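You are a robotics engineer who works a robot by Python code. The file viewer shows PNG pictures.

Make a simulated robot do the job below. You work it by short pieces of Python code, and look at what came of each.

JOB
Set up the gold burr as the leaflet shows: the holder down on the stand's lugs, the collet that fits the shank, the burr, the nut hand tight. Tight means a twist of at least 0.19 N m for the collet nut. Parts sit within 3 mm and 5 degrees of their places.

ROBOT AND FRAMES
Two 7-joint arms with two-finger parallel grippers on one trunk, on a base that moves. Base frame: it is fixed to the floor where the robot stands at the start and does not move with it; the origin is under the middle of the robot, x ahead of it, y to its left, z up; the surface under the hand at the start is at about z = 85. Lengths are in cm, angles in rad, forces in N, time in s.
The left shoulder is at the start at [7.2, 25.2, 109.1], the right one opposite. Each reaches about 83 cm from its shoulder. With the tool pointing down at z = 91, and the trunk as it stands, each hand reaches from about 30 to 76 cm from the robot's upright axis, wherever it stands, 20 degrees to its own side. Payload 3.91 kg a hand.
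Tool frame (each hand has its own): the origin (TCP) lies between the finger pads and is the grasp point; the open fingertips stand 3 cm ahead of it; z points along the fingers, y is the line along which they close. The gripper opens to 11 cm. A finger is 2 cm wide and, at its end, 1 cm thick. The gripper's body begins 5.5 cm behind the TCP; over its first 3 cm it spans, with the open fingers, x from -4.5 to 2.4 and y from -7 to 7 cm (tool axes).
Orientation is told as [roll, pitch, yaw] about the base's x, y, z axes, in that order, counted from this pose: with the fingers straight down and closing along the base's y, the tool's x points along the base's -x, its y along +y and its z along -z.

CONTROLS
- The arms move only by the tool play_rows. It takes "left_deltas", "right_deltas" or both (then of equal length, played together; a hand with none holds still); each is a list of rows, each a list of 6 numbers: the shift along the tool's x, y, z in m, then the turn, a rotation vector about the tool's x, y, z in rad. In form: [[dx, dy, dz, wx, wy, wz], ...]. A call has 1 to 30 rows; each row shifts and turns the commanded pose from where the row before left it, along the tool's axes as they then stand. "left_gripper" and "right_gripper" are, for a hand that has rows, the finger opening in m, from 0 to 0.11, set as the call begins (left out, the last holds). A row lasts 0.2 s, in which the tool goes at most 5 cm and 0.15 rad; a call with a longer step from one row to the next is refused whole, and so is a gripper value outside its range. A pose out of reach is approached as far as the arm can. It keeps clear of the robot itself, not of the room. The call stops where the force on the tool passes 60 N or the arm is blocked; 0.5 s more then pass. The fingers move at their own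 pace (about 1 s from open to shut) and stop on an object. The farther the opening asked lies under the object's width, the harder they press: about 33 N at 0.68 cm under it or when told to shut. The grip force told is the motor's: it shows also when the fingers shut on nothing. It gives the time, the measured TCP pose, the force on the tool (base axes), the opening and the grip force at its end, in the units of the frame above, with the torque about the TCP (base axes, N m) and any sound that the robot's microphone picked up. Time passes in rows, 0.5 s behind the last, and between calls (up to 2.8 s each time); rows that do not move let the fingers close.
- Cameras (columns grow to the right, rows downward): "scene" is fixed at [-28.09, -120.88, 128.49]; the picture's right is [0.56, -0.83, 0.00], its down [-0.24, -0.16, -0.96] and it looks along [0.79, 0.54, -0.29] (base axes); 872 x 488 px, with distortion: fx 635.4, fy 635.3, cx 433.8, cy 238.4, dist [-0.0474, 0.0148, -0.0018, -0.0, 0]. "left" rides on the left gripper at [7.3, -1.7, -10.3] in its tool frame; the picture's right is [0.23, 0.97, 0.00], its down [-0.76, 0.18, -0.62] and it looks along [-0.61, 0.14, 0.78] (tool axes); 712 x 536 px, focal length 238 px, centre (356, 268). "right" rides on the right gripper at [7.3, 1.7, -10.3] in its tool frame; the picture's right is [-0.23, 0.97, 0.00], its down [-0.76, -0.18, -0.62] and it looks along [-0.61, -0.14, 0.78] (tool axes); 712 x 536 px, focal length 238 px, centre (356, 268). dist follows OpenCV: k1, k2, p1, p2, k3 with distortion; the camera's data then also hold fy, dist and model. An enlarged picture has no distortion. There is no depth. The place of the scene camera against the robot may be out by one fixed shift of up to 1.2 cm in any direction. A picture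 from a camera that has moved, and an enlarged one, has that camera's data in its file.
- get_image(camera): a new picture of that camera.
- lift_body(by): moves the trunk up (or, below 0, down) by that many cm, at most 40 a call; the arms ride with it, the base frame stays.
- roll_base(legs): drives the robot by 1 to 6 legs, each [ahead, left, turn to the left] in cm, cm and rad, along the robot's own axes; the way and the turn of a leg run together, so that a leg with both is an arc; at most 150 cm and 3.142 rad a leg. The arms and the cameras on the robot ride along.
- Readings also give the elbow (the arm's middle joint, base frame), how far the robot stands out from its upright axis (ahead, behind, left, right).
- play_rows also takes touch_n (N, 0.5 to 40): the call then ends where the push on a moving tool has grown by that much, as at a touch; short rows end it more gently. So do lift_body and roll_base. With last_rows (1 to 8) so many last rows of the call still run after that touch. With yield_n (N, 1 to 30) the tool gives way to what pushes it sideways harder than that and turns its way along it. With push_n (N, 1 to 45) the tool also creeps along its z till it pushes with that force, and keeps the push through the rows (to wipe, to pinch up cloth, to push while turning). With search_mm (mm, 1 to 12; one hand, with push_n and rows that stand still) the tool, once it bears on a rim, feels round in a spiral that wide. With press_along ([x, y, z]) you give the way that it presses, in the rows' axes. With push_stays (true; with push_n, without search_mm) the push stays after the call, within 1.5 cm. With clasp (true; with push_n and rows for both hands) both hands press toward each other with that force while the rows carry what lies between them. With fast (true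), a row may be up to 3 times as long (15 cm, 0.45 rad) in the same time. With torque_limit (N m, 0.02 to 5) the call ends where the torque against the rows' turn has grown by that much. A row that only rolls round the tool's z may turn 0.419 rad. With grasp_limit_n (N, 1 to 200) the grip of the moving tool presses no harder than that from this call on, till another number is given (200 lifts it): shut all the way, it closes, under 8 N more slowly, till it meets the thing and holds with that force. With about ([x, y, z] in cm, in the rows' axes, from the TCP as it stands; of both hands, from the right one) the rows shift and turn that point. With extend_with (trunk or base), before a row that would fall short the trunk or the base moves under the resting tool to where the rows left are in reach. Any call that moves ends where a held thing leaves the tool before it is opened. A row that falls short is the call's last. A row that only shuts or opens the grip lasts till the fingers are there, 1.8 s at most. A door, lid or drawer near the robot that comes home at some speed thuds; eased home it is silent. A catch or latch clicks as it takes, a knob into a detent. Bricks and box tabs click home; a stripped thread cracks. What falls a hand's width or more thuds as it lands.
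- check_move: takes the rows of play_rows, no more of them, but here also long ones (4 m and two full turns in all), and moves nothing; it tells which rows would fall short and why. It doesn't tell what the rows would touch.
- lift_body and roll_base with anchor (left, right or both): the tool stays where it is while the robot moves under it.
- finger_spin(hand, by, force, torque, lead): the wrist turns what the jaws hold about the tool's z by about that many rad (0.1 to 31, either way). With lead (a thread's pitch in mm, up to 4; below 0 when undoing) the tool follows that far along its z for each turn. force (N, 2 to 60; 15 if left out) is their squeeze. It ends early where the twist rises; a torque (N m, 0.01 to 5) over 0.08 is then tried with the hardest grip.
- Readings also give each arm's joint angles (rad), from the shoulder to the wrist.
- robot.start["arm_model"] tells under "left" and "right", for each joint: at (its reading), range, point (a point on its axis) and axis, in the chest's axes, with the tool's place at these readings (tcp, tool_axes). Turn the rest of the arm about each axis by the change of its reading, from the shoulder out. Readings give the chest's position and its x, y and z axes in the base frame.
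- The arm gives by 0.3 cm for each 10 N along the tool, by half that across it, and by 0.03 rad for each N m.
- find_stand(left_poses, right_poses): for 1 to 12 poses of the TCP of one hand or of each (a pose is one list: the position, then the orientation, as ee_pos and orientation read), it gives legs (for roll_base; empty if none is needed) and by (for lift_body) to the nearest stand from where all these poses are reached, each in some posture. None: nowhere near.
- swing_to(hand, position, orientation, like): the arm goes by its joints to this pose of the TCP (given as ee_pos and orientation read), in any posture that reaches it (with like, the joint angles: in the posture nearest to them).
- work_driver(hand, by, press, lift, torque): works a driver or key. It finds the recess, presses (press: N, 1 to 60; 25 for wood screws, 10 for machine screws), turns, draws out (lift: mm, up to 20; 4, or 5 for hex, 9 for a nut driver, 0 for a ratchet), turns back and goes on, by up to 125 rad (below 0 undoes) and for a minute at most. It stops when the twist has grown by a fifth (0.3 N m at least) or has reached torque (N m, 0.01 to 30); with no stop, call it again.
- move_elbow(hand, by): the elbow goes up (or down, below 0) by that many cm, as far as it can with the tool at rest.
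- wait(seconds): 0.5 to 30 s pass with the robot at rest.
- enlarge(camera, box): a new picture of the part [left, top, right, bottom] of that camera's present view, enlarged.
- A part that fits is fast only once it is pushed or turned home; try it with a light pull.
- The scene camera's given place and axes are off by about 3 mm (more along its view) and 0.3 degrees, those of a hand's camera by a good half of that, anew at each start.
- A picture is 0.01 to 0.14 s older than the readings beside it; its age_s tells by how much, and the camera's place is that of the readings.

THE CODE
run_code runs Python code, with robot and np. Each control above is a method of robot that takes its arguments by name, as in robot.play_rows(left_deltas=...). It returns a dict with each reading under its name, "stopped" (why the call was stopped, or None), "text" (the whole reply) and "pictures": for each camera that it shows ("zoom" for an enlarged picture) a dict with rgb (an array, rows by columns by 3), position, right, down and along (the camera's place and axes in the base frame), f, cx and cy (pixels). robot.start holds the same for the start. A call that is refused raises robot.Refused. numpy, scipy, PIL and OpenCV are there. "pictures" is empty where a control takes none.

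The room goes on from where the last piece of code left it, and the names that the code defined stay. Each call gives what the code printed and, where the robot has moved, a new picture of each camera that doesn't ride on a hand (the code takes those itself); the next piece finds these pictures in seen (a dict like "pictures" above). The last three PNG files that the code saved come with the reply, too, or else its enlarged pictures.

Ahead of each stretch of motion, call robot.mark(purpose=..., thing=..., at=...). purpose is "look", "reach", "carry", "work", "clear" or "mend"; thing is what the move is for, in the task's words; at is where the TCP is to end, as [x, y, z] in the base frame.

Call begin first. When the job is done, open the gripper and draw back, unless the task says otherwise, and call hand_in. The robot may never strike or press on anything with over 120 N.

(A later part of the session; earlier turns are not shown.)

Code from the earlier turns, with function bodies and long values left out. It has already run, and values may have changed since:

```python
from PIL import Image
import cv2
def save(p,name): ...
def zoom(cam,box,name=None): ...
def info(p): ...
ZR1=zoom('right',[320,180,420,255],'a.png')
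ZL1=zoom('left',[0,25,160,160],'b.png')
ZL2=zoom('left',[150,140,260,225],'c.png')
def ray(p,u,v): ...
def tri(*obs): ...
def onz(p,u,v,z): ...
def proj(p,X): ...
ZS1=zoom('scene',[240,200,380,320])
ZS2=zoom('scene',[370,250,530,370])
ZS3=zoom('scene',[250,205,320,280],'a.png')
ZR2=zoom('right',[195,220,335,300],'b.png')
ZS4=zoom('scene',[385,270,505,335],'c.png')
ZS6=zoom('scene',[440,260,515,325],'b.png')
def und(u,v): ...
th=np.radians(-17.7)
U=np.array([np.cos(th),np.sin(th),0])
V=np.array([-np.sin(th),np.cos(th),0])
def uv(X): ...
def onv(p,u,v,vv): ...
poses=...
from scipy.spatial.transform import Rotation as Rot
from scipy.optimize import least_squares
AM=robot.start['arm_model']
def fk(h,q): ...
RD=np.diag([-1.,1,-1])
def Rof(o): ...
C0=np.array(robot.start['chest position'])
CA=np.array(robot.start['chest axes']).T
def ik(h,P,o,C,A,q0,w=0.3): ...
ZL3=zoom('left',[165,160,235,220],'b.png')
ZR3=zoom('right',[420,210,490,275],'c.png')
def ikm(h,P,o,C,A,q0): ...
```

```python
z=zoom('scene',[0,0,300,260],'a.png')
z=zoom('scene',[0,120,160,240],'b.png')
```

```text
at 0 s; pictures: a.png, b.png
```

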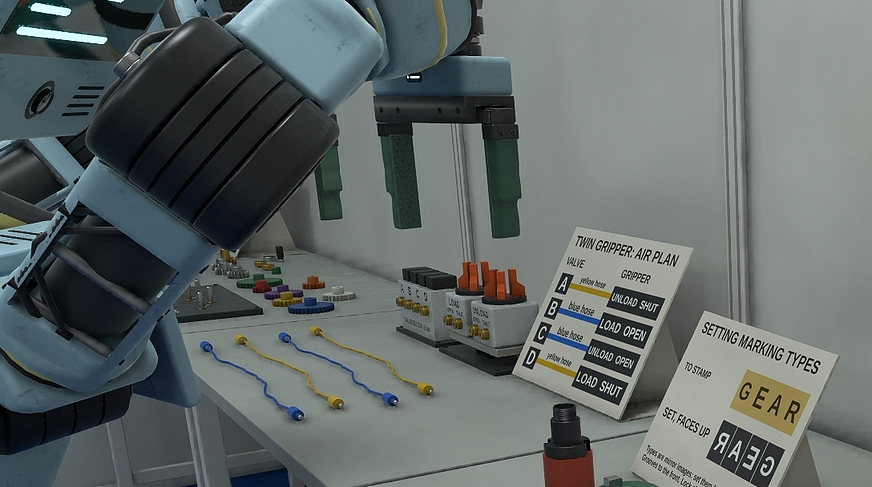

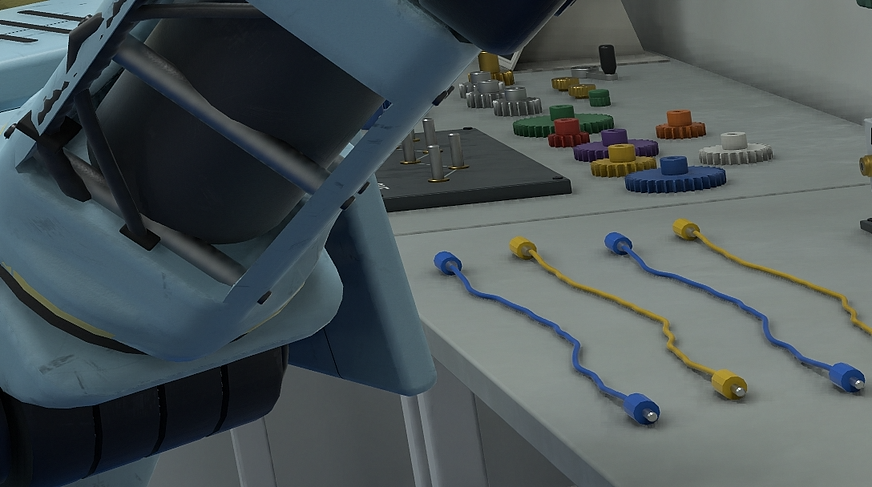

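```python
robot.mark(purpose="reach",thing="holder",at=[56.7,-28.9,119.0])
r=robot.roll_base(legs=[[13.4,-27.2,0.0]]);print(r['text']);ST=r
L1=robot.get_image(camera="left")['pictures']['left'];save(L1,'a.png')
R1=robot.get_image(camera="right")['pictures']['right'];save(R1,'b.png')
```

```text
time: 3.1
left_ee_pos: [56.85, -28.31, 119.04]
left_orientation: [0.0, 0.001, 0.0]
left_contact_force: [0.1, 0.0, -0.4]
left_wrist_torque: [-0.04, 0.01, 0.0]
left_width: 11.01
left_gripper_force: 0.1
left_joint angles: [2.531, 0.08, -1.215, 1.367, 1.951, -2.011, 1.452]
left_elbow: [50.87, -1.83, 123.9]
right_ee_pos: [45.86, -68.23, 120.78]
right_orientation: [0.001, 0.0, -0.001]
right_contact_force: [0.2, 0.4, 0.2]
right_wrist_torque: [0.02, 0.01, -0.02]
right_width: 10.99
right_gripper_force: 0.2
right_joint angles: [0.665, 2.056, 0.515, 1.871, -0.859, 1.967, -2.594]
right_elbow: [21.2, -80.66, 126.23]
trunk travel left (down, up): [-35.5, 15.9]
robot x, y, heading: [13.47, -26.8, -0.0]
stands out: [48.0, 30.5, 32.3, 61.8]
chest position: [19.18, -26.71, 110.01]
chest axes: [[0.8625, -0.0002, -0.5061], [0.0, 1.0, -0.0005], [0.5061, 0.0005, 0.8625]]
at 3 s; pictures: scene, a.png, b.png
```

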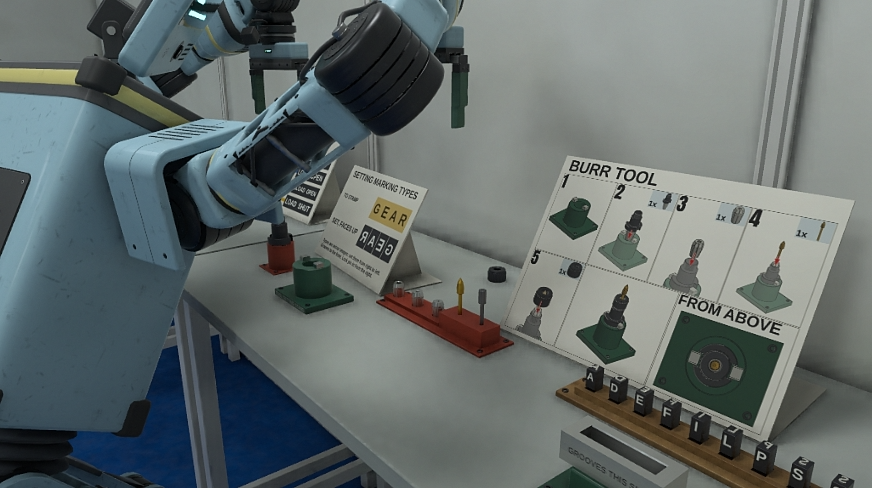

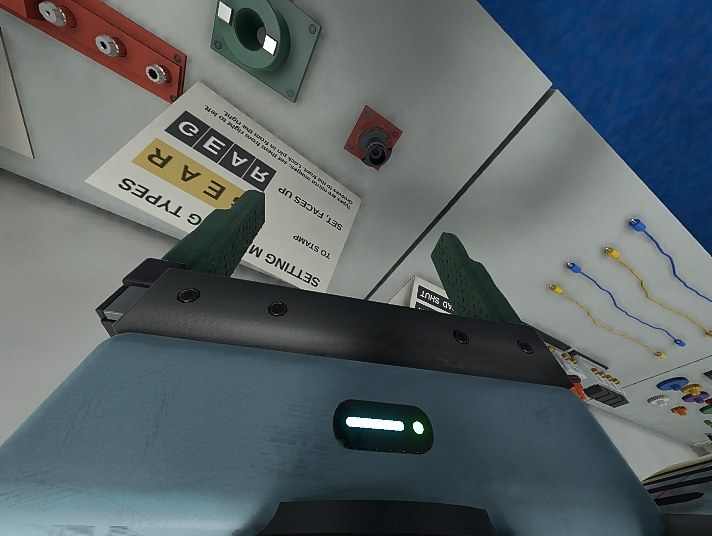

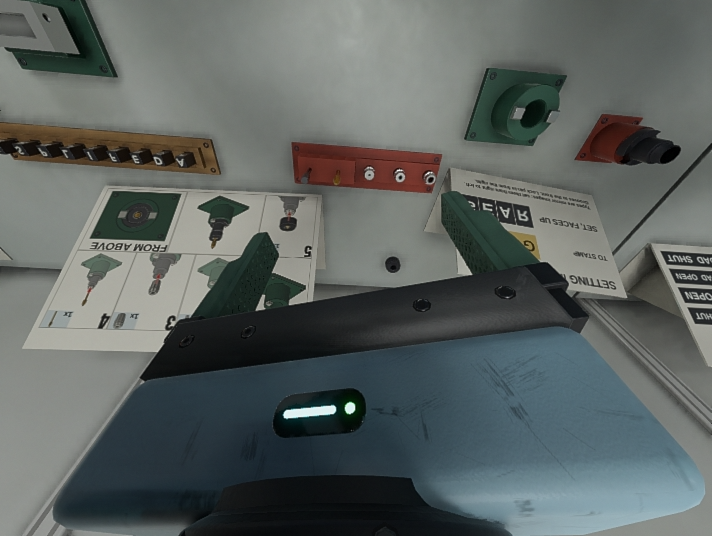

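```python
A1=zoom('left',[315,95,435,185],'a.png');info(A1)
A2=zoom('left',[195,0,335,105],'b.png');info(A2)
B1=zoom('right',[570,95,690,185],'c.png');info(B1)
```

```text
{'position': array([ 49.51, -30.12, 129.52]), 'right': array([-0.2289,  0.9734, -0.0023]), 'down': array([0.7613, 0.1805, 0.6228]), 'along': array([ 0.6067,  0.1409, -0.7824]), 'f': 1410.5, 'cx': 243.3, 'cy': 1027.5, 'age_s': 0.034} (536, 712, 3)
{'position': array([ 49.51, -30.12, 129.52]), 'right': array([-0.2289,  0.9734, -0.0023]), 'down': array([0.7613, 0.1805, 0.6228]), 'along': array([ 0.6067,  0.1409, -0.7824]), 'f': 1209.0, 'cx': 818.8, 'cy': 1363.0, 'age_s': 0.034} (536, 712, 3)
{'position': array([ 38.68, -66.47, 131.14]), 'right': array([2.252e-01, 9.743e-01, 1.000e-04]), 'down': array([ 0.7615, -0.1761,  0.6238]), 'along': array([ 0.6078, -0.1404, -0.7816]), 'f': 1410.5, 'cx': -1269.7, 'cy': 1027.5, 'age_s': 0.039} (536, 712, 3)
at 3 s; pictures: a.png, b.png, c.png
```

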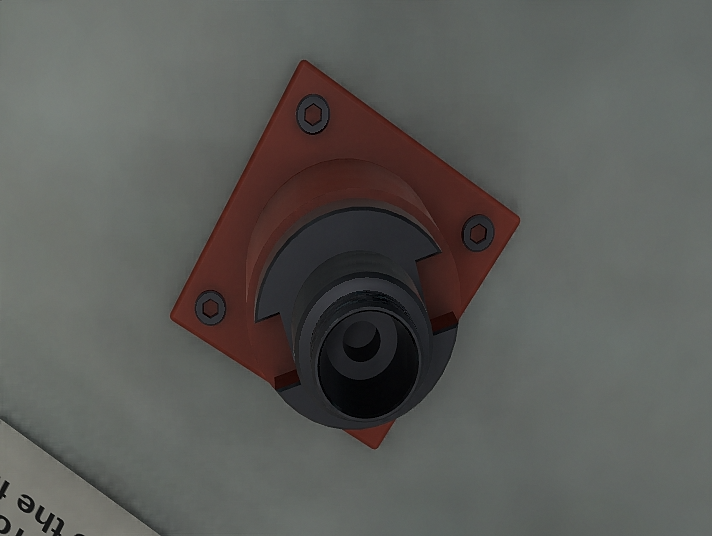

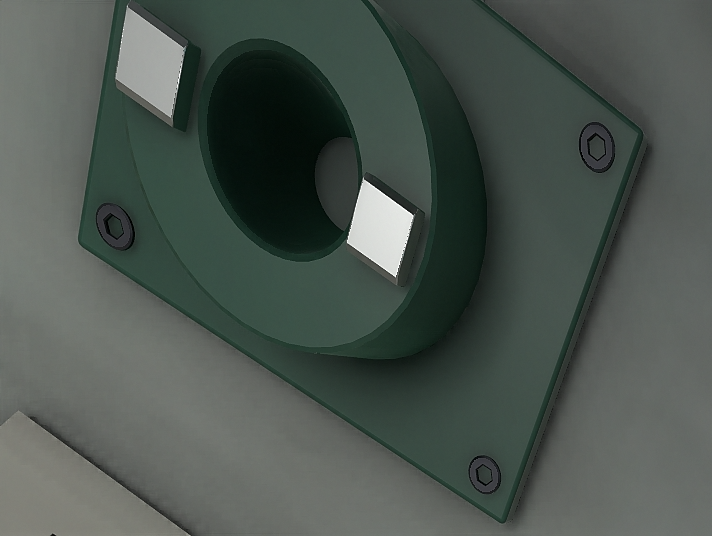

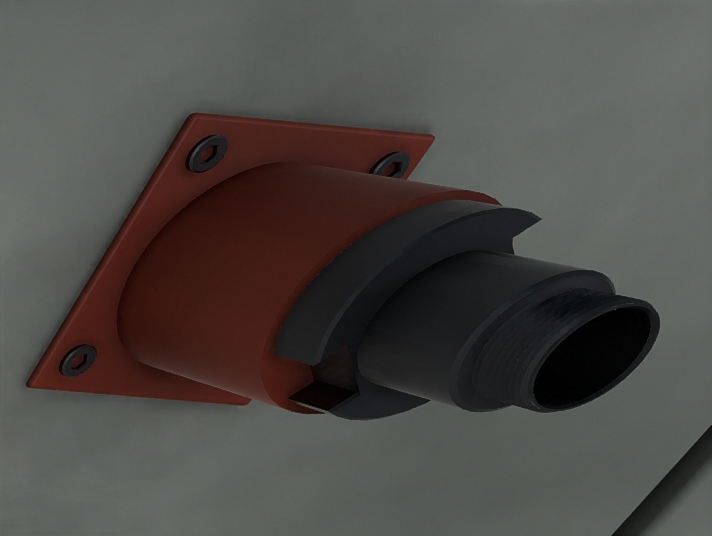

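```python
B2=zoom('right',[455,60,575,150],'a.png');info(B2)
B3=zoom('right',[285,110,445,230],'b.png');info(B3)
B4=zoom('right',[363,242,423,287],'c.png');info(B4)
```

```text
{'position': array([ 38.68, -66.47, 131.14]), 'right': array([2.252e-01, 9.743e-01, 1.000e-04]), 'down': array([ 0.7615, -0.1761,  0.6238]), 'along': array([ 0.6078, -0.1404, -0.7816]), 'f': 1410.5, 'cx': -587.4, 'cy': 1235.1, 'age_s': 0.039} (536, 712, 3)
{'position': array([ 38.68, -66.47, 131.14]), 'right': array([2.252e-01, 9.743e-01, 1.000e-04]), 'down': array([ 0.7615, -0.1761,  0.6238]), 'along': array([ 0.6078, -0.1404, -0.7816]), 'f': 1057.9, 'cx': 315.9, 'cy': 704.1, 'age_s': 0.039} (536, 712, 3)
{'position': array([ 38.68, -66.47, 131.14]), 'right': array([2.252e-01, 9.743e-01, 1.000e-04]), 'down': array([ 0.7615, -0.1761,  0.6238]), 'along': array([ 0.6078, -0.1404, -0.7816]), 'f': 2820.9, 'cx': -83.1, 'cy': 309.5, 'age_s': 0.039} (536, 712, 3)
at 3 s; pictures: a.png, b.png, c.png
```

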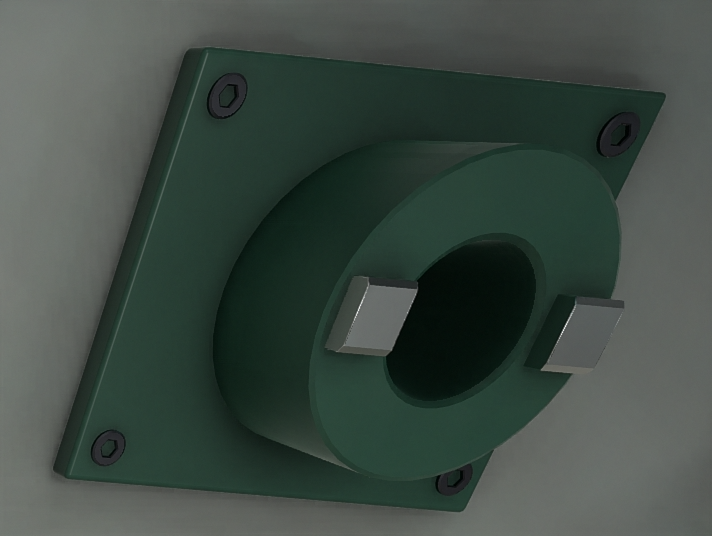

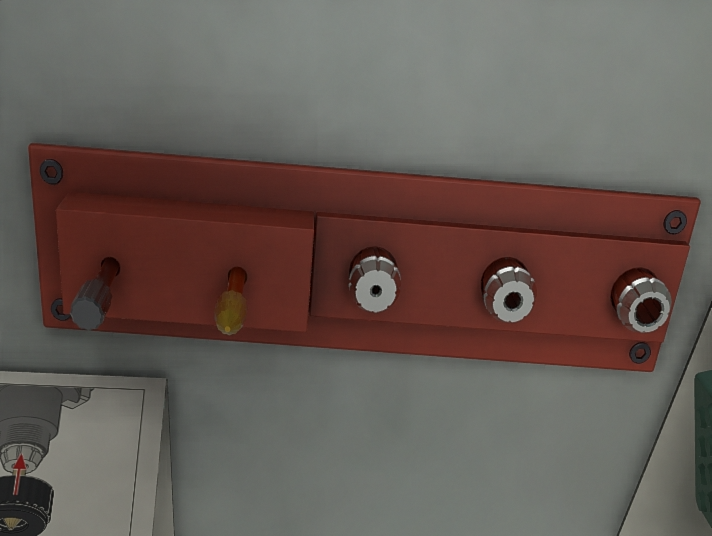

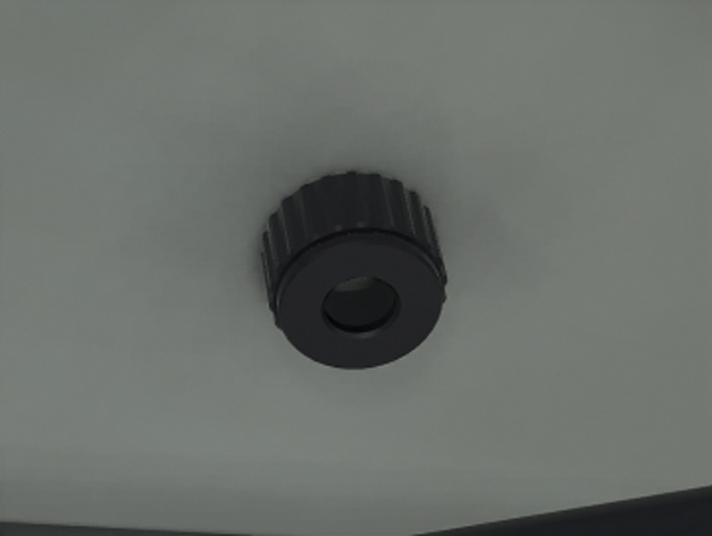

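```python
OBS={
's_nr':[(ZR1,165,151),(ZL1,122,92),(ZS1,427,424),(B2,228,96)],
's_nl':[(ZR1,527,176),(ZL1,477,283),(ZS1,318,356),(B2,620,134),(A2,596,147)],
's_fl':[(ZR1,483,413),(ZL1,481,482),(B2,455,479),(A2,484,474)],
's_fr':[(ZR1,154,392),(ZS1,586,380),(B2,109,448),(A2,114,226)],
'bore':[(ZR1,340,376),(ZL1,170,318),(ZS1,445,257),(B2,465,323),(A2,280,155)],
'lugR':[(ZR1,247,390),(ZL1,47,270),(ZS1,471,256),(B2,380,318),(A2,151,65)],
'lugL':[(ZR1,435,402),(ZL1,248,367),(ZS1,416,227),(B2,590,337),(A2,381,229)],
'htop':[(ZL2,203,421),(ZS1,309,68),(A1,367,364),(B1,594,358),(ZL3,184,418)],
'h_nr':[(ZL2,324,138),(ZS1,297,290),(A1,313,114),(B1,208,153),(ZR3,242,123)],
'h_nl':[(ZL2,524,240),(ZS1,251,261),(A1,478,233),(B1,392,169)],
'h_fr':[(A1,210,308),(B1,79,360),(ZR3,186,295)],
'c1':[(ZR2,608,295),(ZS4,98,96),(B3,648,311)],
'c2':[(ZR2,483,288),(ZS4,236,162),(B3,512,301)],
'c3':[(ZS4,384,233),(B3,375,291)],
'r_nl':[(ZR2,638,210),(ZS2,162,203),(B3,675,222)],
'r_nr':[(ZR2,71,175),(ZS2,556,409),(B3,51,171)],
'goldbase':[(ZS4,545,328),(B3,237,277)],
'goldtip':[(ZS4,547,67),(B3,228,328)],
'nut':[(ZS6,582,66),(B4,361,305)],
}
PT={}
for k,o in OBS.items():
    PT[k],e=tri(*o);print(k,PT[k],e)
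zf=91.6
cs=[onz(A1,*p,zf) for p in[(255,322),(441,252),(275,390),(457,325),(281,313),(416,261),(300,382),(434,334)]]
for a,b in[(0,1),(2,3),(4,5),(6,7)]:
    d=cs[b]-cs[a];print(np.degrees(np.arctan2(d[1],d[0])),np.linalg.norm(d))
print('slot w',np.linalg.norm(cs[0]-cs[2]),np.linalg.norm(cs[1]-cs[3]),np.mean(cs[:4],0),onz(A1,367,364,95.6))
print(tri((A1,255,322),(B1,320,364),(ZS3,473,210)),tri((A1,441,252),(B1,542,219),(ZS3,322,208)))
for P,a,b in[(A2,(151,65),(381,229)),(B2,(380,318),(590,337)),(ZR1,(247,390),(435,402))]:
    p,q=onz(P,*a,92.2),onz(P,*b,92.2);d=q-p;print(np.degrees(np.arctan2(d[1],d[0])),np.linalg.norm(d),(p+q)/2)
print('lug w',np.linalg.norm(onz(A2,417,206,92.1)-onz(A2,397,286,92.1)))
```

```text
s_nr [ 43.   -46.66  86.12] [0.1, 0.09, 0.18, 0.02]
s_nl [ 45.99 -36.92  86.13] [0.07, 0.06, 0.14, 0.05, 0.08]
s_fl [ 53.43 -39.25  86.07] [0.07, 0.07, 0.04, 0.06]
s_fr [ 50.35 -49.02  86.23] [0.15, 0.19, 0.02, 0.08]
bore [ 48.16 -42.99  91.43] [0.21, 0.05, 0.21, 0.02, 0.06]
lugR [ 47.42 -45.37  92.17] [0.09, 0.05, 0.16, 0.03, 0.09]
lugL [ 48.94 -40.54  92.18] [0.07, 0.03, 0.16, 0.02, 0.1]
htop [ 56.78 -25.7   95.57] [0.05, 0.09, 0.07, 0.14, 0.05]
h_nr [ 53.37 -27.47  85.18] [0.08, 0.11, 0.06, 0.08, 0.06]
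h_nl [ 55.   -22.29  85.23] [0.07, 0.11, 0.05, 0.13]
h_fr [ 58.51 -29.06  85.08] [0.04, 0.04, 0.01]
c1 [ 55.44 -56.73  88.44] [0.18, 0.24, 0.09]
c2 [ 53.81 -62.01  88.44] [0.16, 0.23, 0.08]
c3 [ 52.21 -67.3   88.52] [0.15, 0.15]
r_nl [ 53.18 -54.88  85.44] [0.11, 0.15, 0.04]
r_nr [ 45.75 -78.94  85.38] [0.14, 0.26, 0.14]
goldbase [ 50.62 -72.53  88.04] [0.18, 0.18]
goldtip [ 50.58 -72.5   94.06] [0.2, 0.2]
nut [ 75.04 -65.87  87.05] [0.21, 0.21]
122.27676817538995 4.692872845301529
121.90416012011083 4.702829688164751
122.69849948980257 3.413032756160491
121.96317294495553 3.463424624769655
slot w 1.652416099671547 1.6828659650619893 [ 56.73310534 -25.66574811  91.6       ] [ 56.71647456 -25.66197336  95.6       ]
(array([ 57.31, -28.15,  91.55]), [0.07, 0.09, 0.14]) (array([ 54.79, -24.2 ,  91.54]), [0.09, 0.11, 0.11])
72.63984435891926 5.022572057254483 [ 48.0916324  -42.92503653  92.2       ]
72.76372688311893 5.092963909184355 [ 48.19699454 -42.96821043  92.2       ]
72.69837845163757 5.016910279494173 [ 48.13481014 -42.87952006  92.2       ]
lug w 1.5351655544283453
at 3 s; pictures: none, as the robot has not moved
```

```python
from scipy.spatial.transform import Slerp
CMD={h:(np.array(ST[h+'_ee_pos'],float),Rof(ST[h+'_orientation'])) for h in('left','right')}
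def sync(h): CMD[h]=(np.array(ST[h+'_ee_pos'],float),Rof(ST[h+'_orientation']))
def ori(R): return Rot.from_matrix(R@RD.T).as_euler('xyz')
def path(h,wps,o=None,n=None,speed=3.0,blend=3.0,rot=(0,1),ease=True):
    p0,R0_=CMD[h];R1_=R0_ if o is None else (o if np.shape(o)==(3,3) else Rof(o))
    W=[p0]+[np.array(w,float) for w in wps];D=[W[0]]
    for i in range(1,len(W)-1):
        a,b,c=W[i-1],W[i],W[i+1];la,lc=np.linalg.norm(a-b),np.linalg.norm(c-b)
        s=b+(a-b)/la*min(blend,la/2);e=b+(c-b)/lc*min(blend,lc/2)
        for t in np.linspace(0,1,12):D.append((1-t)**2*s+2*t*(1-t)*b+t*t*e)
    D.append(W[-1]);D=np.array(D);S=np.r_[0,np.cumsum(np.linalg.norm(np.diff(D,axis=0),axis=1)+1e-9)]
    rv=Rot.from_matrix(R0_.T@R1_).as_rotvec();ang=np.linalg.norm(rv)
    if n is None:n=int(max(3,np.ceil(1.5*S[-1]/speed),np.ceil(1.5*ang/0.13/(rot[1]-rot[0]))))
    t=np.arange(1,n+1)/n;f=(3*t**2-2*t**3) if ease else t
    P=np.stack([np.interp(f*S[-1],S,D[:,k]) for k in range(3)],1)
    g=np.clip((f-rot[0])/(rot[1]-rot[0]),0,1)
    rows=[];p,R=p0,R0_
    for Pi,gi in zip(P,g):
        Ri=R0_@Rot.from_rotvec(rv*gi).as_matrix()
        rows.append([float(x) for x in np.r_[R.T@(Pi-p)/100,Rot.from_matrix(R.T@Ri).as_rotvec()]]);p,R=Pi,Ri
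    return rows,(p,R)
def show(r,h):
    print('t',r['time'],'stopped',r['stopped'])
    for k in('ee_pos','orientation','contact_force','wrist_torque','width','gripper_force','joint angles','elbow'):print('  ',k,r[h+'_'+k],end=';')
    print('\n   chest',r['chest position'],'cmd',CMD[h][0].round(2),ori(CMD[h][1]).round(3))
    for l in r['text'].split('\n'):
        if not l.startswith(('time','left_','right_','trunk travel','robot x','stands out','chest')) or 'mean' in l:print('   >>',l)
def go(h,wps,o=None,grip=None,hold=0,n=None,speed=3.0,blend=3.0,rot=(0,1),ease=True,**kw):
    global ST
    rows,end=path(h,wps,o,n,speed,blend,rot,ease);rows+=[[0.]*6]*hold
    a={h+'_deltas':rows}
    if grip is not None:a[h+'_gripper']=grip
    r=robot.play_rows(**a,**kw);ST=r;CMD[h]=end
    show(r,h)
    if r['stopped']:sync(h)
    return r
def still(h,n=1,grip=None,**kw):
    global ST
    a={h+'_deltas':[[0.]*6]*n}
    if grip is not None:a[h+'_gripper']=grip
    r=robot.play_rows(**a,**kw);ST=r;show(r,h);return r
def chk(h,wps,o=None,**kw):
    rows,_=path(h,wps,o,**kw);print(len(rows),robot.check_move(**{h+'_deltas':rows})['text'])
def look(cam,X,w,name=None):
    p=robot.get_image(camera=cam)['pictures'][cam];H,W=p['rgb'].shape[:2];c=proj(p,X);hh=w*H/W
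    x0=np.clip(c[0]-w/2,0,W-w);y0=np.clip(c[1]-hh/2,0,H-hh)
    return zoom(cam,[x0,y0,x0+w,y0+hh],name)
YH=np.radians(27)
chk('left',[[56.74,-25.67,105],[56.74,-25.67,95.2]],[0,0,YH])
robot.mark(purpose="reach",thing="holder",at=[56.74,-25.67,95.1])
r=go('left',[[56.74,-25.67,105],[56.74,-25.67,99.5]],[0,0,YH],grip=0.06,speed=3.5)
print(r['pictures'].keys())
A3=look('left',[56.74,-25.67,94],230,'a.png');info(A3)
S3=look('scene',[56.74,-25.67,95],140,'b.png')
```

```text
13 every row is in reach
t 5.4 stopped None
   ee_pos [56.87, -25.68, 99.6];   orientation [0.0, -0.002, 0.478];   contact_force [-1.2, -0.2, 0.1];   wrist_torque [0.0, 0.0, 0.0];   width 5.97;   gripper_force 0.1;   joint angles [2.363, 0.281, -1.574, 1.808, 1.829, -1.578, 2.002];   elbow [52.57, 4.69, 117.44];
   chest [19.22, -26.92, 110.06] cmd [ 56.74 -25.67  99.5 ] [0.    0.    0.471]
   >> left joints allow a turn about the tool's z of: [5.061, -1.047]
dict_keys([])
{'position': array([ 51.12, -30.61, 109.97]), 'right': array([-0.6487,  0.7611, -0.0032]), 'down': array([0.5932, 0.5083, 0.6243]), 'along': array([ 0.4769,  0.403 , -0.7811]), 'f': 735.9, 'cx': 349.8, 'cy': 446.0, 'age_s': 0.02} (536, 712, 3)
at 5 s; pictures: scene, a.png, b.png
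```

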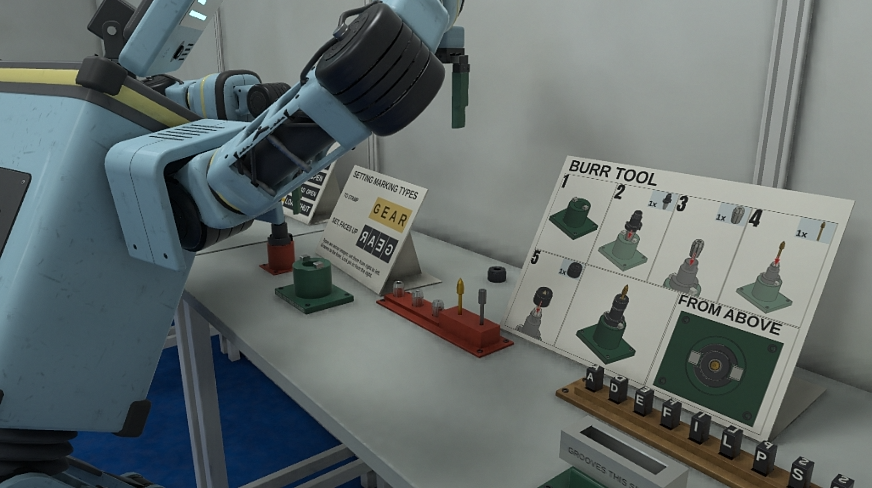

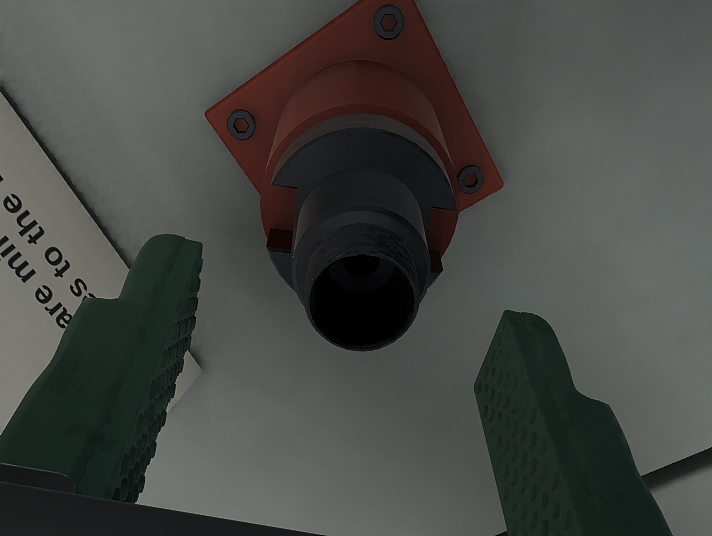

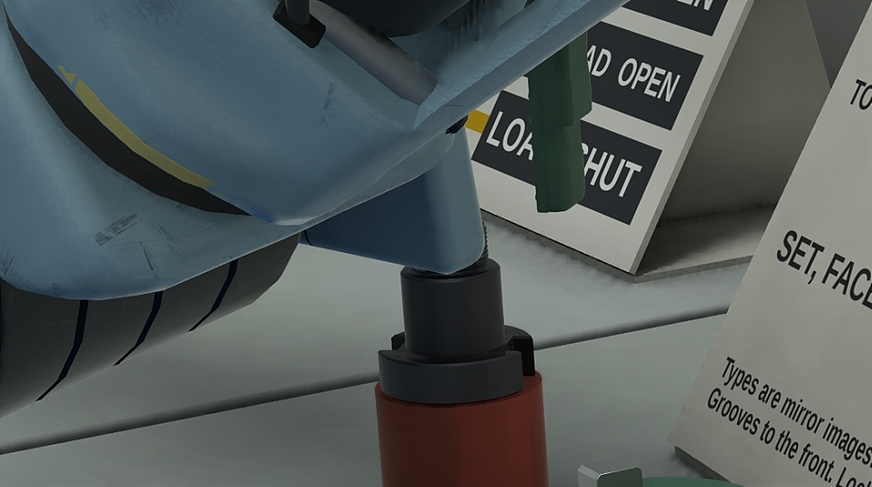

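```python
def tool(h,X,st=None):
    st=st or ST
    return Rof(st[h+'_orientation']).T@(np.array(X)-np.array(st[h+'_ee_pos']))
def world(h,x,st=None):
    st=st or ST
    return Rof(st[h+'_orientation'])@np.array(x,float)+np.array(st[h+'_ee_pos'])
print(onz(A3,362,301,95.57),tool('left',onz(A3,362,301,95.57)))
print(tri(*OBS['htop'],(A3,362,301)))
for k,px in[('h_nr',(389,21)),('h_fr',(241,125)),('h_nl',(470,180))]:print(k,onz(A3,*px,85.2).round(2),PT[k])
for x in([1,-3,3],[1,3,3],[-1,3,3]):print(x,proj(A3,world('left',x)))
zt=ST['left_ee_pos'][2]-3
for px in[(202,243),(505,310),(474,388)]:print(tool('left',onz(A3,*px,zt)))
print(tool('left',tri((A3,202,243),(S3,537,211))[0]),tri((A3,202,243),(S3,537,211)))
cs=[onz(A3,*p,91.55) for p in[(271,185),(454,210)]];d=cs[1]-cs[0];print(np.degrees(np.arctan2(d[1],d[0])),np.linalg.norm(d))
B5=look('right',[56.74,-25.67,96],130,'a.png')
for x in([1,-3,3],[-1,-3,3],[1,3,3],[-1,3,3]):print(x,proj(B5,world('left',x)))
```

```text
[ 56.6824729  -25.58582656  95.57      ] [0.13124801 0.16988144 4.02974556]
(array([ 56.76, -25.67,  95.58]), [0.06, 0.11, 0.04, 0.14, 0.06, 0.12])
h_nr [ 53.28 -27.36  85.2 ] [ 53.37 -27.47  85.18]
h_fr [ 58.51 -28.99  85.2 ] [ 58.51 -29.06  85.08]
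h_nl [ 54.97 -22.16  85.2 ] [ 55.   -22.29  85.23]
[1, -3, 3] [212.89309957 252.44116853]
[1, 3, 3] [507.55417558 315.75784225]
[-1, 3, 3] [475.20190914 394.73838322]
[ 1.14252236 -3.22610628  2.99772095]
[1.11066884 2.90132664 2.99778466]
[-0.83991895  2.91510969  3.00168584]
[ 1.02038594 -3.3488362   3.11796547] (array([ 57.51, -29.12,  96.48]), [0.12, 0.12])
122.67683314910957 4.667777412090509
[1, -3, 3] [368.26961907 330.26152976]
[-1, -3, 3] [373.41571475 390.8612386 ]
[1, 3, 3] [687.24017066 157.4689438 ]
[-1, 3, 3] [683.26197987 227.85198827]
at 5 s; pictures: a.png
```

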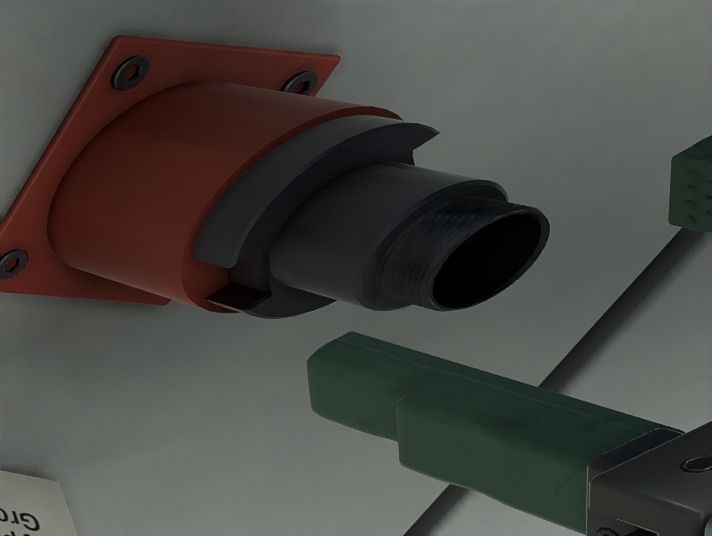

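```python
ST_A3=ST
PH=np.array([56.61,-25.42,95.15])
r=go('left',[PH],speed=2.0,grip=0.048)
r=still('left',1,grip=0.0)
A4=look('left',[56.74,-25.67,93],260,'a.png');info(A4);ST_A4=ST
B6=look('right',[56.74,-25.67,93],130,'b.png')
```

```text
t 6.4 stopped None
   ee_pos [56.64, -25.52, 95.12];   orientation [0.0, -0.002, 0.478];   contact_force [0.4, -0.1, 0.2];   wrist_torque [0.02, -0.02, -0.01];   width 4.77;   gripper_force 0.1;   joint angles [2.293, 0.291, -1.625, 1.854, 1.745, -1.52, 2.028];   elbow [53.17, 5.34, 115.02];
   chest [19.23, -26.92, 110.06] cmd [ 56.61 -25.42  95.15] [0.    0.    0.471]
   >> left joints allow a turn about the tool's z of: [4.887, -1.396]
t 7.2 stopped None
   ee_pos [56.64, -25.54, 95.15];   orientation [0.001, -0.002, 0.478];   contact_force [0.9, -0.5, 1.2];   wrist_torque [0.03, 0.03, -0.01];   width 3.17;   gripper_force 33.3;   joint angles [2.293, 0.291, -1.625, 1.852, 1.745, -1.522, 2.028];   elbow [53.07, 5.26, 115.16];
   chest [19.23, -26.92, 110.06] cmd [ 56.61 -25.42  95.15] [0.    0.    0.471]
   >> left_mean force: [-0.08, -0.22, -0.28]
   >> right_mean force: [-0.07, -0.14, 0.02]
   >> left joints allow a turn about the tool's z of: [4.887, -1.396]
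{'position': array([ 50.86, -30.3 , 105.5 ]), 'right': array([-6.485e-01,  7.613e-01,  2.000e-04]), 'down': array([0.5948, 0.5065, 0.6242]), 'along': array([ 0.475 ,  0.405 , -0.7812]), 'f': 650.1, 'cx': 369.7, 'cy': 358.2, 'age_s': 0.03} (536, 712, 3)
at 7 s; pictures: scene, a.png, b.png
```

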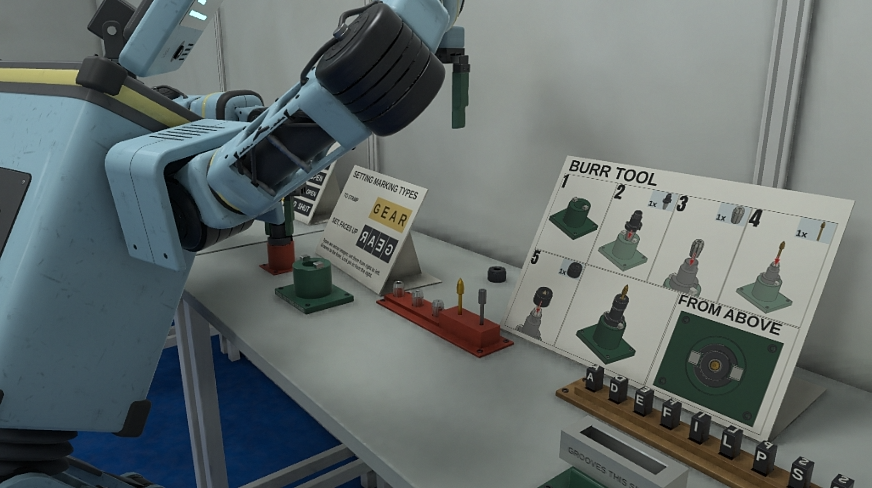

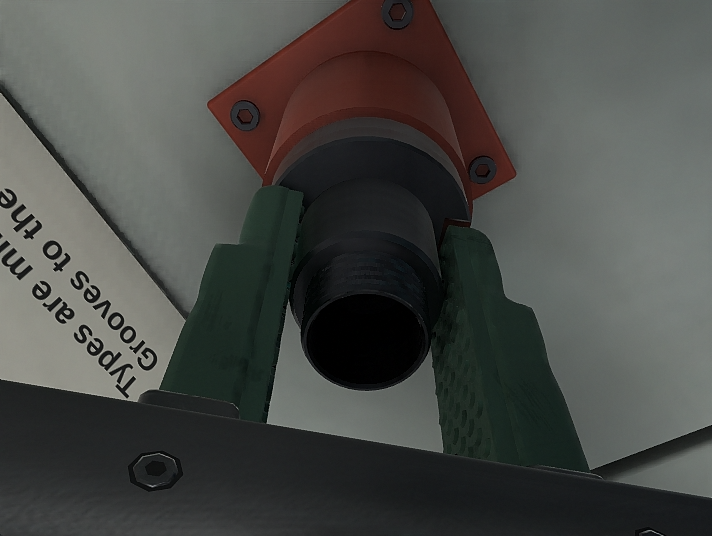

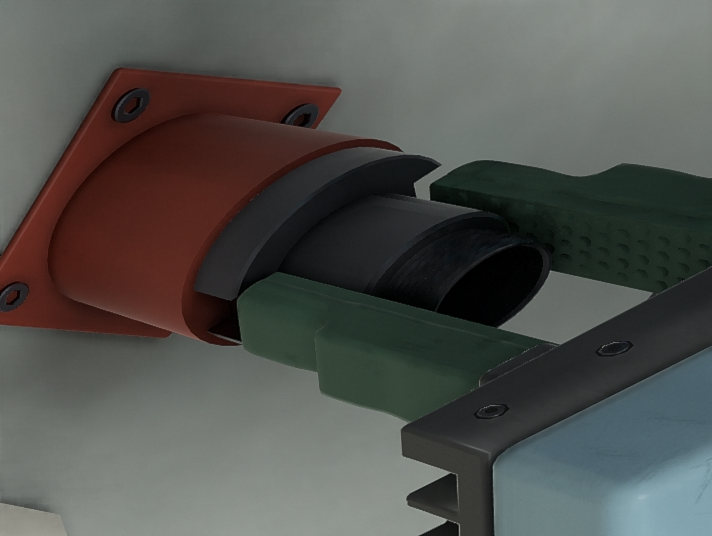

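```python
YS=np.radians(27-49.75)
PS=np.array([48.09,-42.72,96.35])
wp=[[PH[0],PH[1],104.6],[PS[0],PS[1],104.6],[PS[0],PS[1],98.6]]
chk('left',wp,[0,0,YS],rot=(0.2,0.85),speed=3.0,blend=2.5)
robot.mark(purpose="carry",thing="holder",at=list(PS))
r=go('left',wp,[0,0,YS],rot=(0.2,0.85),speed=3.0,blend=2.5)
A5=look('left',[48.17,-42.96,92],260,'a.png');ST_A5=ST
B7=look('right',[48.17,-42.96,93],120,'b.png')
S4=look('scene',[48.17,-42.96,93],130,'c.png')
```

```text
17 left hand would fall short: row 12, 13 (row 12: the arm would meet the robot's body; short by 0.7 cm and 0.035 rad; the last pose is in reach with the trunk moved by 5.0 cm; with extend_with the robot looks for a place from which the rows are in reach)
t 9.3 stopped stopped in row 9 (left hand): the held thing left the tool; the commanded pose is now the measured one
   ee_pos [52.87, -33.83, 104.75];   orientation [0.005, -0.002, 0.037];   contact_force [-0.9, -0.7, 0.5];   wrist_torque [0.07, 0.03, -0.01];   width 0.0;   gripper_force 24.6;   joint angles [2.421, 0.04, -1.454, 1.658, 1.902, -1.672, 1.689];   elbow [52.53, -3.28, 119.72];
   chest [19.09, -26.85, 110.03] cmd [ 48.09 -42.72  98.6 ] [ 0.     0.    -0.397]
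   >> left joints allow a turn about the tool's z of: [4.712, -1.571]
   >> heard: thud
   >> stopped in row 9 (left hand): the held thing left the tool; the commanded pose is now the measured one
at 10 s; pictures: scene, a.png, b.png, c.png
```

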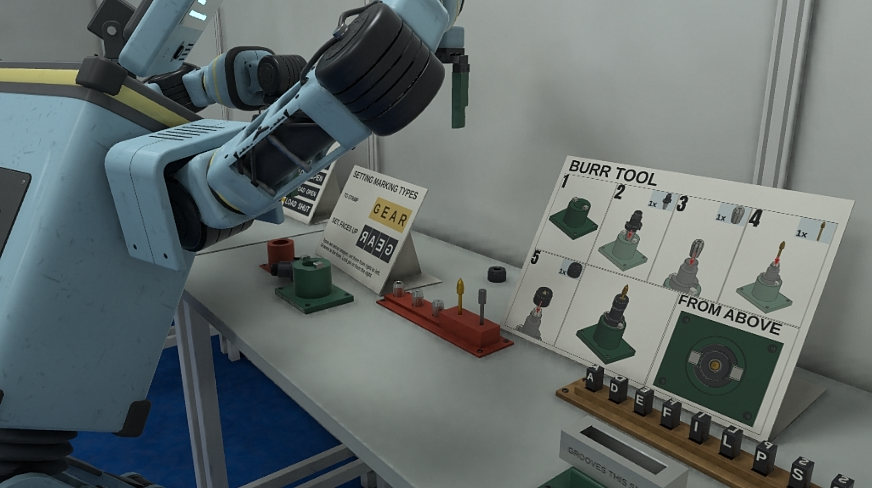

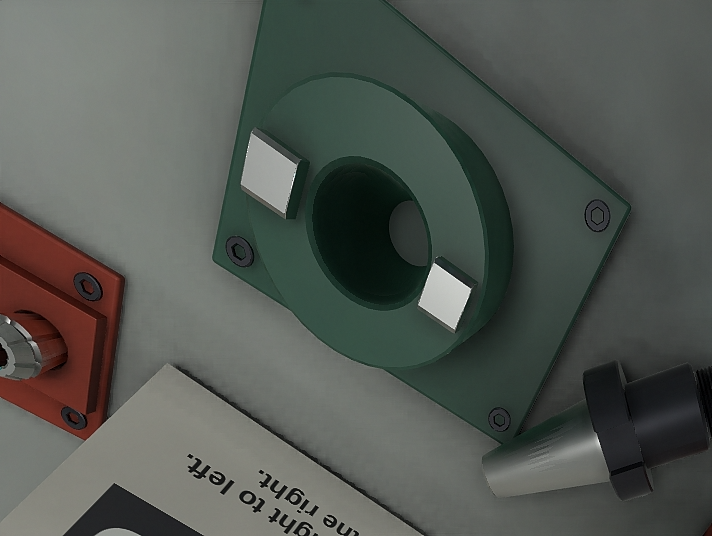

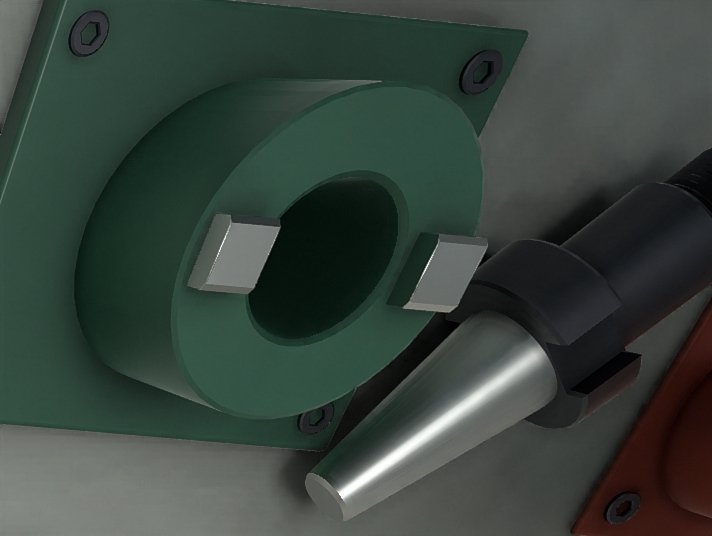

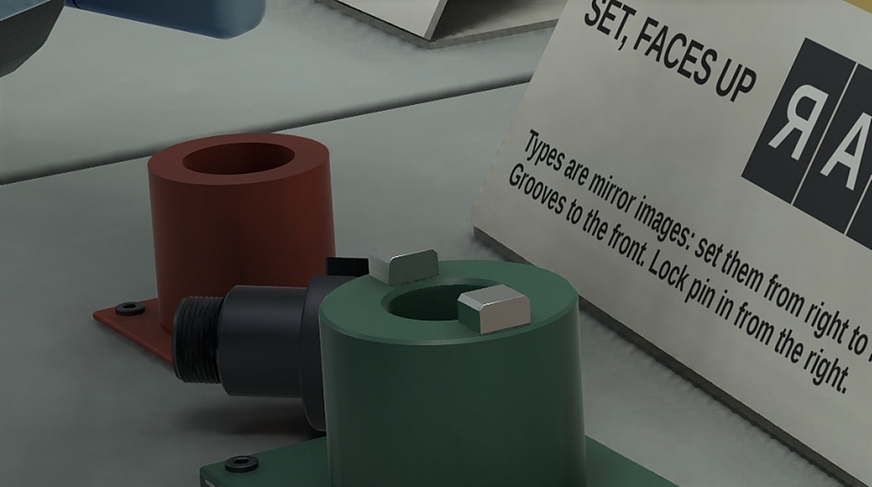

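```python
A6=look('left',[53,-33,87],300,'a.png');info(A6);ST_A6=ST
B8=look('right',[53,-32,87],140,'b.png');info(B8)
S5=look('scene',[52,-31,88],110,'c.png');info(S5)
```

```text
{'position': array([ 45.59, -35.65, 115.18]), 'right': array([-0.2631,  0.9648,  0.0042]), 'down': array([0.7548, 0.2032, 0.6237]), 'along': array([ 0.6009,  0.1673, -0.7817]), 'f': 564.2, 'cx': 346.5, 'cy': 508.9, 'age_s': 0.019} (536, 712, 3)
{'position': array([ 38.64, -66.45, 131.18]), 'right': array([0.228 , 0.9736, 0.0018]), 'down': array([ 0.7618, -0.1796,  0.6224]), 'along': array([ 0.6063, -0.1404, -0.7827]), 'f': 1202.1, 'cx': -791.8, 'cy': 981.0, 'age_s': 0.024} (536, 712, 3)
{'position': array([ -28.09, -120.88,  128.49]), 'right': array([ 0.5595, -0.8288,  0.    ]), 'down': array([-0.24  , -0.162 , -0.9572]), 'along': array([ 0.7933,  0.5355, -0.2895]), 'f': 4990.7, 'cx': 1648.8, 'cy': 44.5, 'age_s': 0.058} (487, 872, 3)
at 10 s; pictures: a.png, b.png, c.png
```

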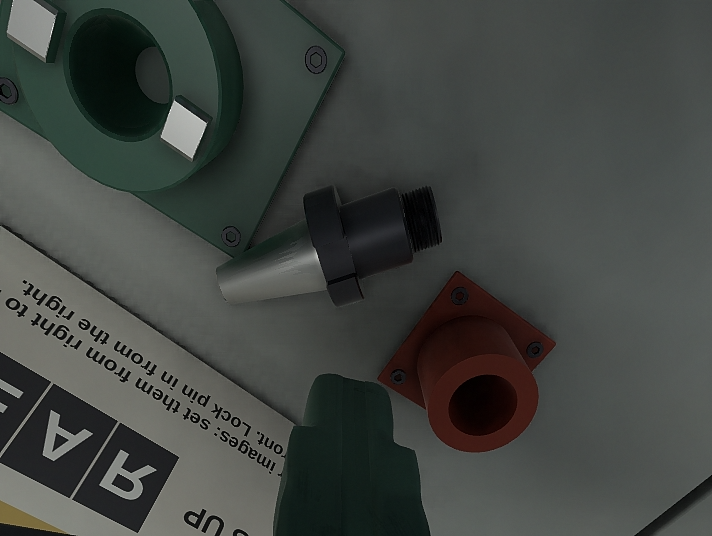

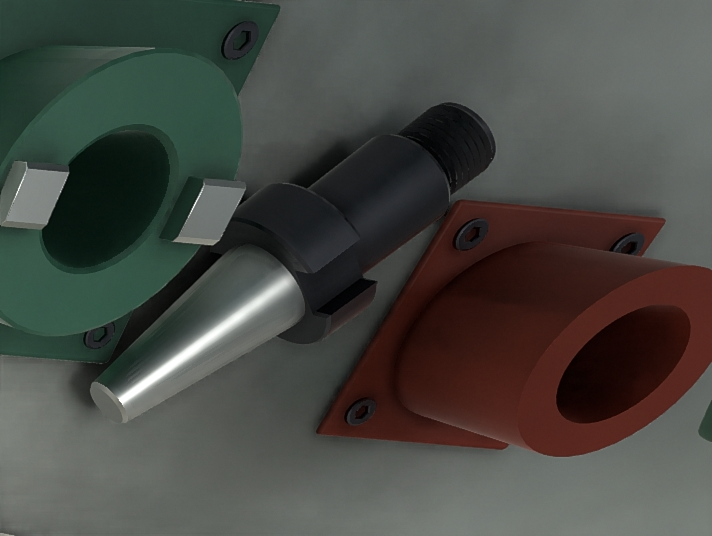

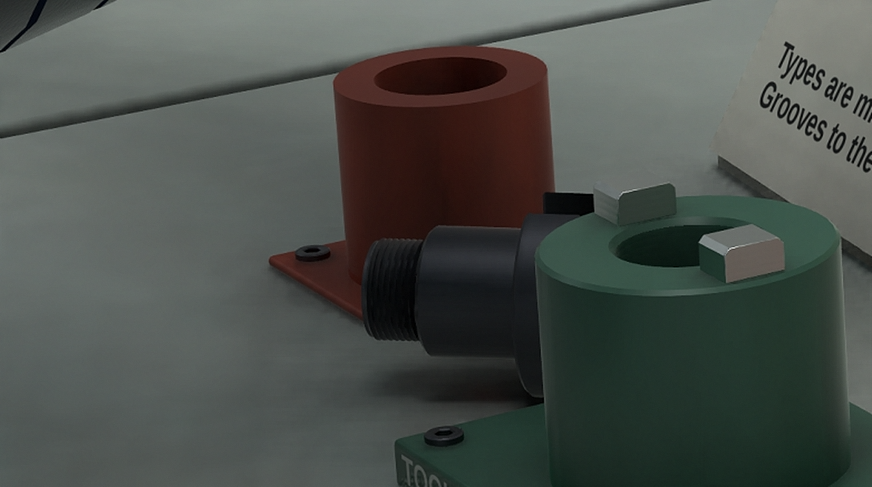

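```python
k=[tri((B8,309,272),(A6,326,280)),tri((B8,360,236),(A6,357,272)),tri((B8,331,316),(A6,336,306)),tri((B8,377,281),(A6,364,299),(S5,543,194))]
for x in k:print(x)
print('tip',onz(B8,108,401,87.25),'refs',onz(A6,460,296,85.2),onz(B8,471,234,85.2),onz(A6,231,236,86.1),onz(B8,98,335,86.1))
def circ(c,a,r,n=72):
    a=np.array(a,float);a/=np.linalg.norm(a);e=np.cross(a,[0,0,1.]) if abs(a[2])<.9 else np.cross(a,[1.,0,0]);e/=np.linalg.norm(e);f=np.cross(a,e)
    t=np.linspace(0,2*np.pi,n)[:,None];return np.array(c)+r*(np.cos(t)*e+np.sin(t)*f)
def over(p,curves,name,gain=1.5):
    im=np.clip(p['rgb']*float(gain),0,255).astype(np.uint8).copy()
    for c in curves:cv2.polylines(im,[(proj(p,c)*16).astype(np.int32)],False,(255,255,0),1,cv2.LINE_AA,4)
    Image.fromarray(im).save(name)
HP=[(-4.84,.88),(0,1.59),(0,2.5),(1.3,2.5),(1.3,1.6),(4.0,1.6),(5.35,1.25)]
F0=(k[0][0]+k[2][0])/2;F0[2]-=2.36
tip=onz(B8,108,401,F0[2]);a=F0-tip;print(F0,np.linalg.norm(a),np.degrees(np.arctan2(a[1],a[0])));a/=np.linalg.norm(a)
cv=[circ(F0+s*a,a,r_) for s,r_ in HP]
over(A6,cv,'a.png');over(B8,cv,'b.png');over(S5,cv,'c.png')
```

```text
(array([ 52.9 , -34.35,  88.31]), [0.57, 0.57])
(array([ 52.23, -33.05,  88.17]), [0.57, 0.57])
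(array([ 54.  , -33.65,  88.76]), [0.35, 0.35])
(array([ 53.29, -32.75,  89.18]), [0.51, 0.35, 0.26])
tip [ 55.26739427 -39.03502184  87.25      ] refs [ 53.35340138 -27.25048542  85.2       ] [ 53.3062007  -27.30683557  85.2       ] [ 53.35909198 -39.09632491  86.1       ] [ 53.41351045 -39.10811321  86.1       ]
[ 53.45  -34.     86.175] 4.898293767418832 117.00656715336186
at 10 s; pictures: a.png, b.png, c.png
```

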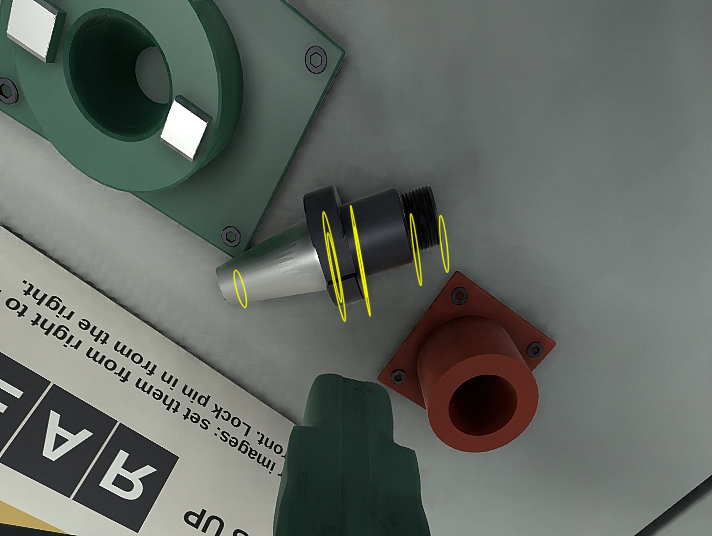

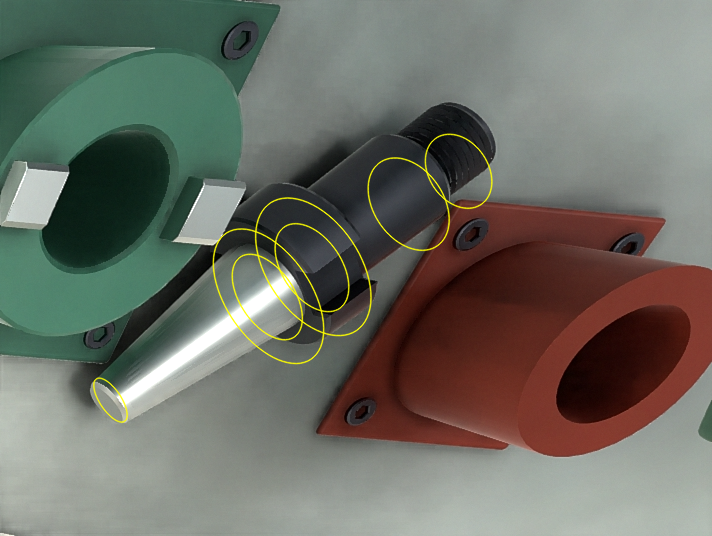

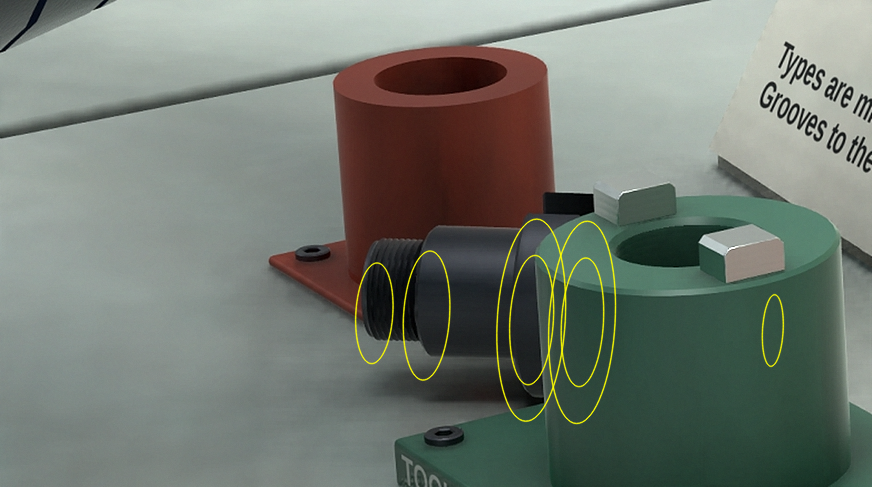

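```python
print(tri((B8,331,316),(A6,327,283)),tri((B8,377,281),(A6,357,275),(S5,543,194)))
tip=tri((B8,108,401),(A6,222,285));nose=tri((A6,436,214),(S5,379,289),(B8,463,139));print(tip,nose)
a=nose[0]-tip[0];Lh=np.linalg.norm(a);a/=Lh;print(Lh,a,np.degrees(np.arctan2(a[1],a[0])))
F0=nose[0]-5.35*a;print(F0)
HP=[(5.35-Lh,.88),(0,1.59),(0,2.5),(1.3,2.5),(1.3,1.6),(4.0,1.6),(5.35,1.25)]
cv=[circ(F0+s*a,a,r_) for s,r_ in HP]
A7=look('left',F0,170);over(A7,cv,'a.png',2.0);over(B8,cv,'b.png');over(S5,cv,'c.png')
```

```text
(array([ 53.29, -34.35,  89.57]), [0.06, 0.06]) (array([ 52.71, -33.31,  89.54]), [0.08, 0.21, 0.28])
(array([ 55.28, -39.06,  87.3 ]), [0.03, 0.03]) (array([ 49.87, -30.42,  87.38]), [0.21, 0.26, 0.05])
10.194317044314447 [-0.53068783  0.84753103  0.00784751] 122.05304527841481
[ 52.7091799  -34.954291    87.33801582]
at 10 s; pictures: a.png, b.png, c.png
```

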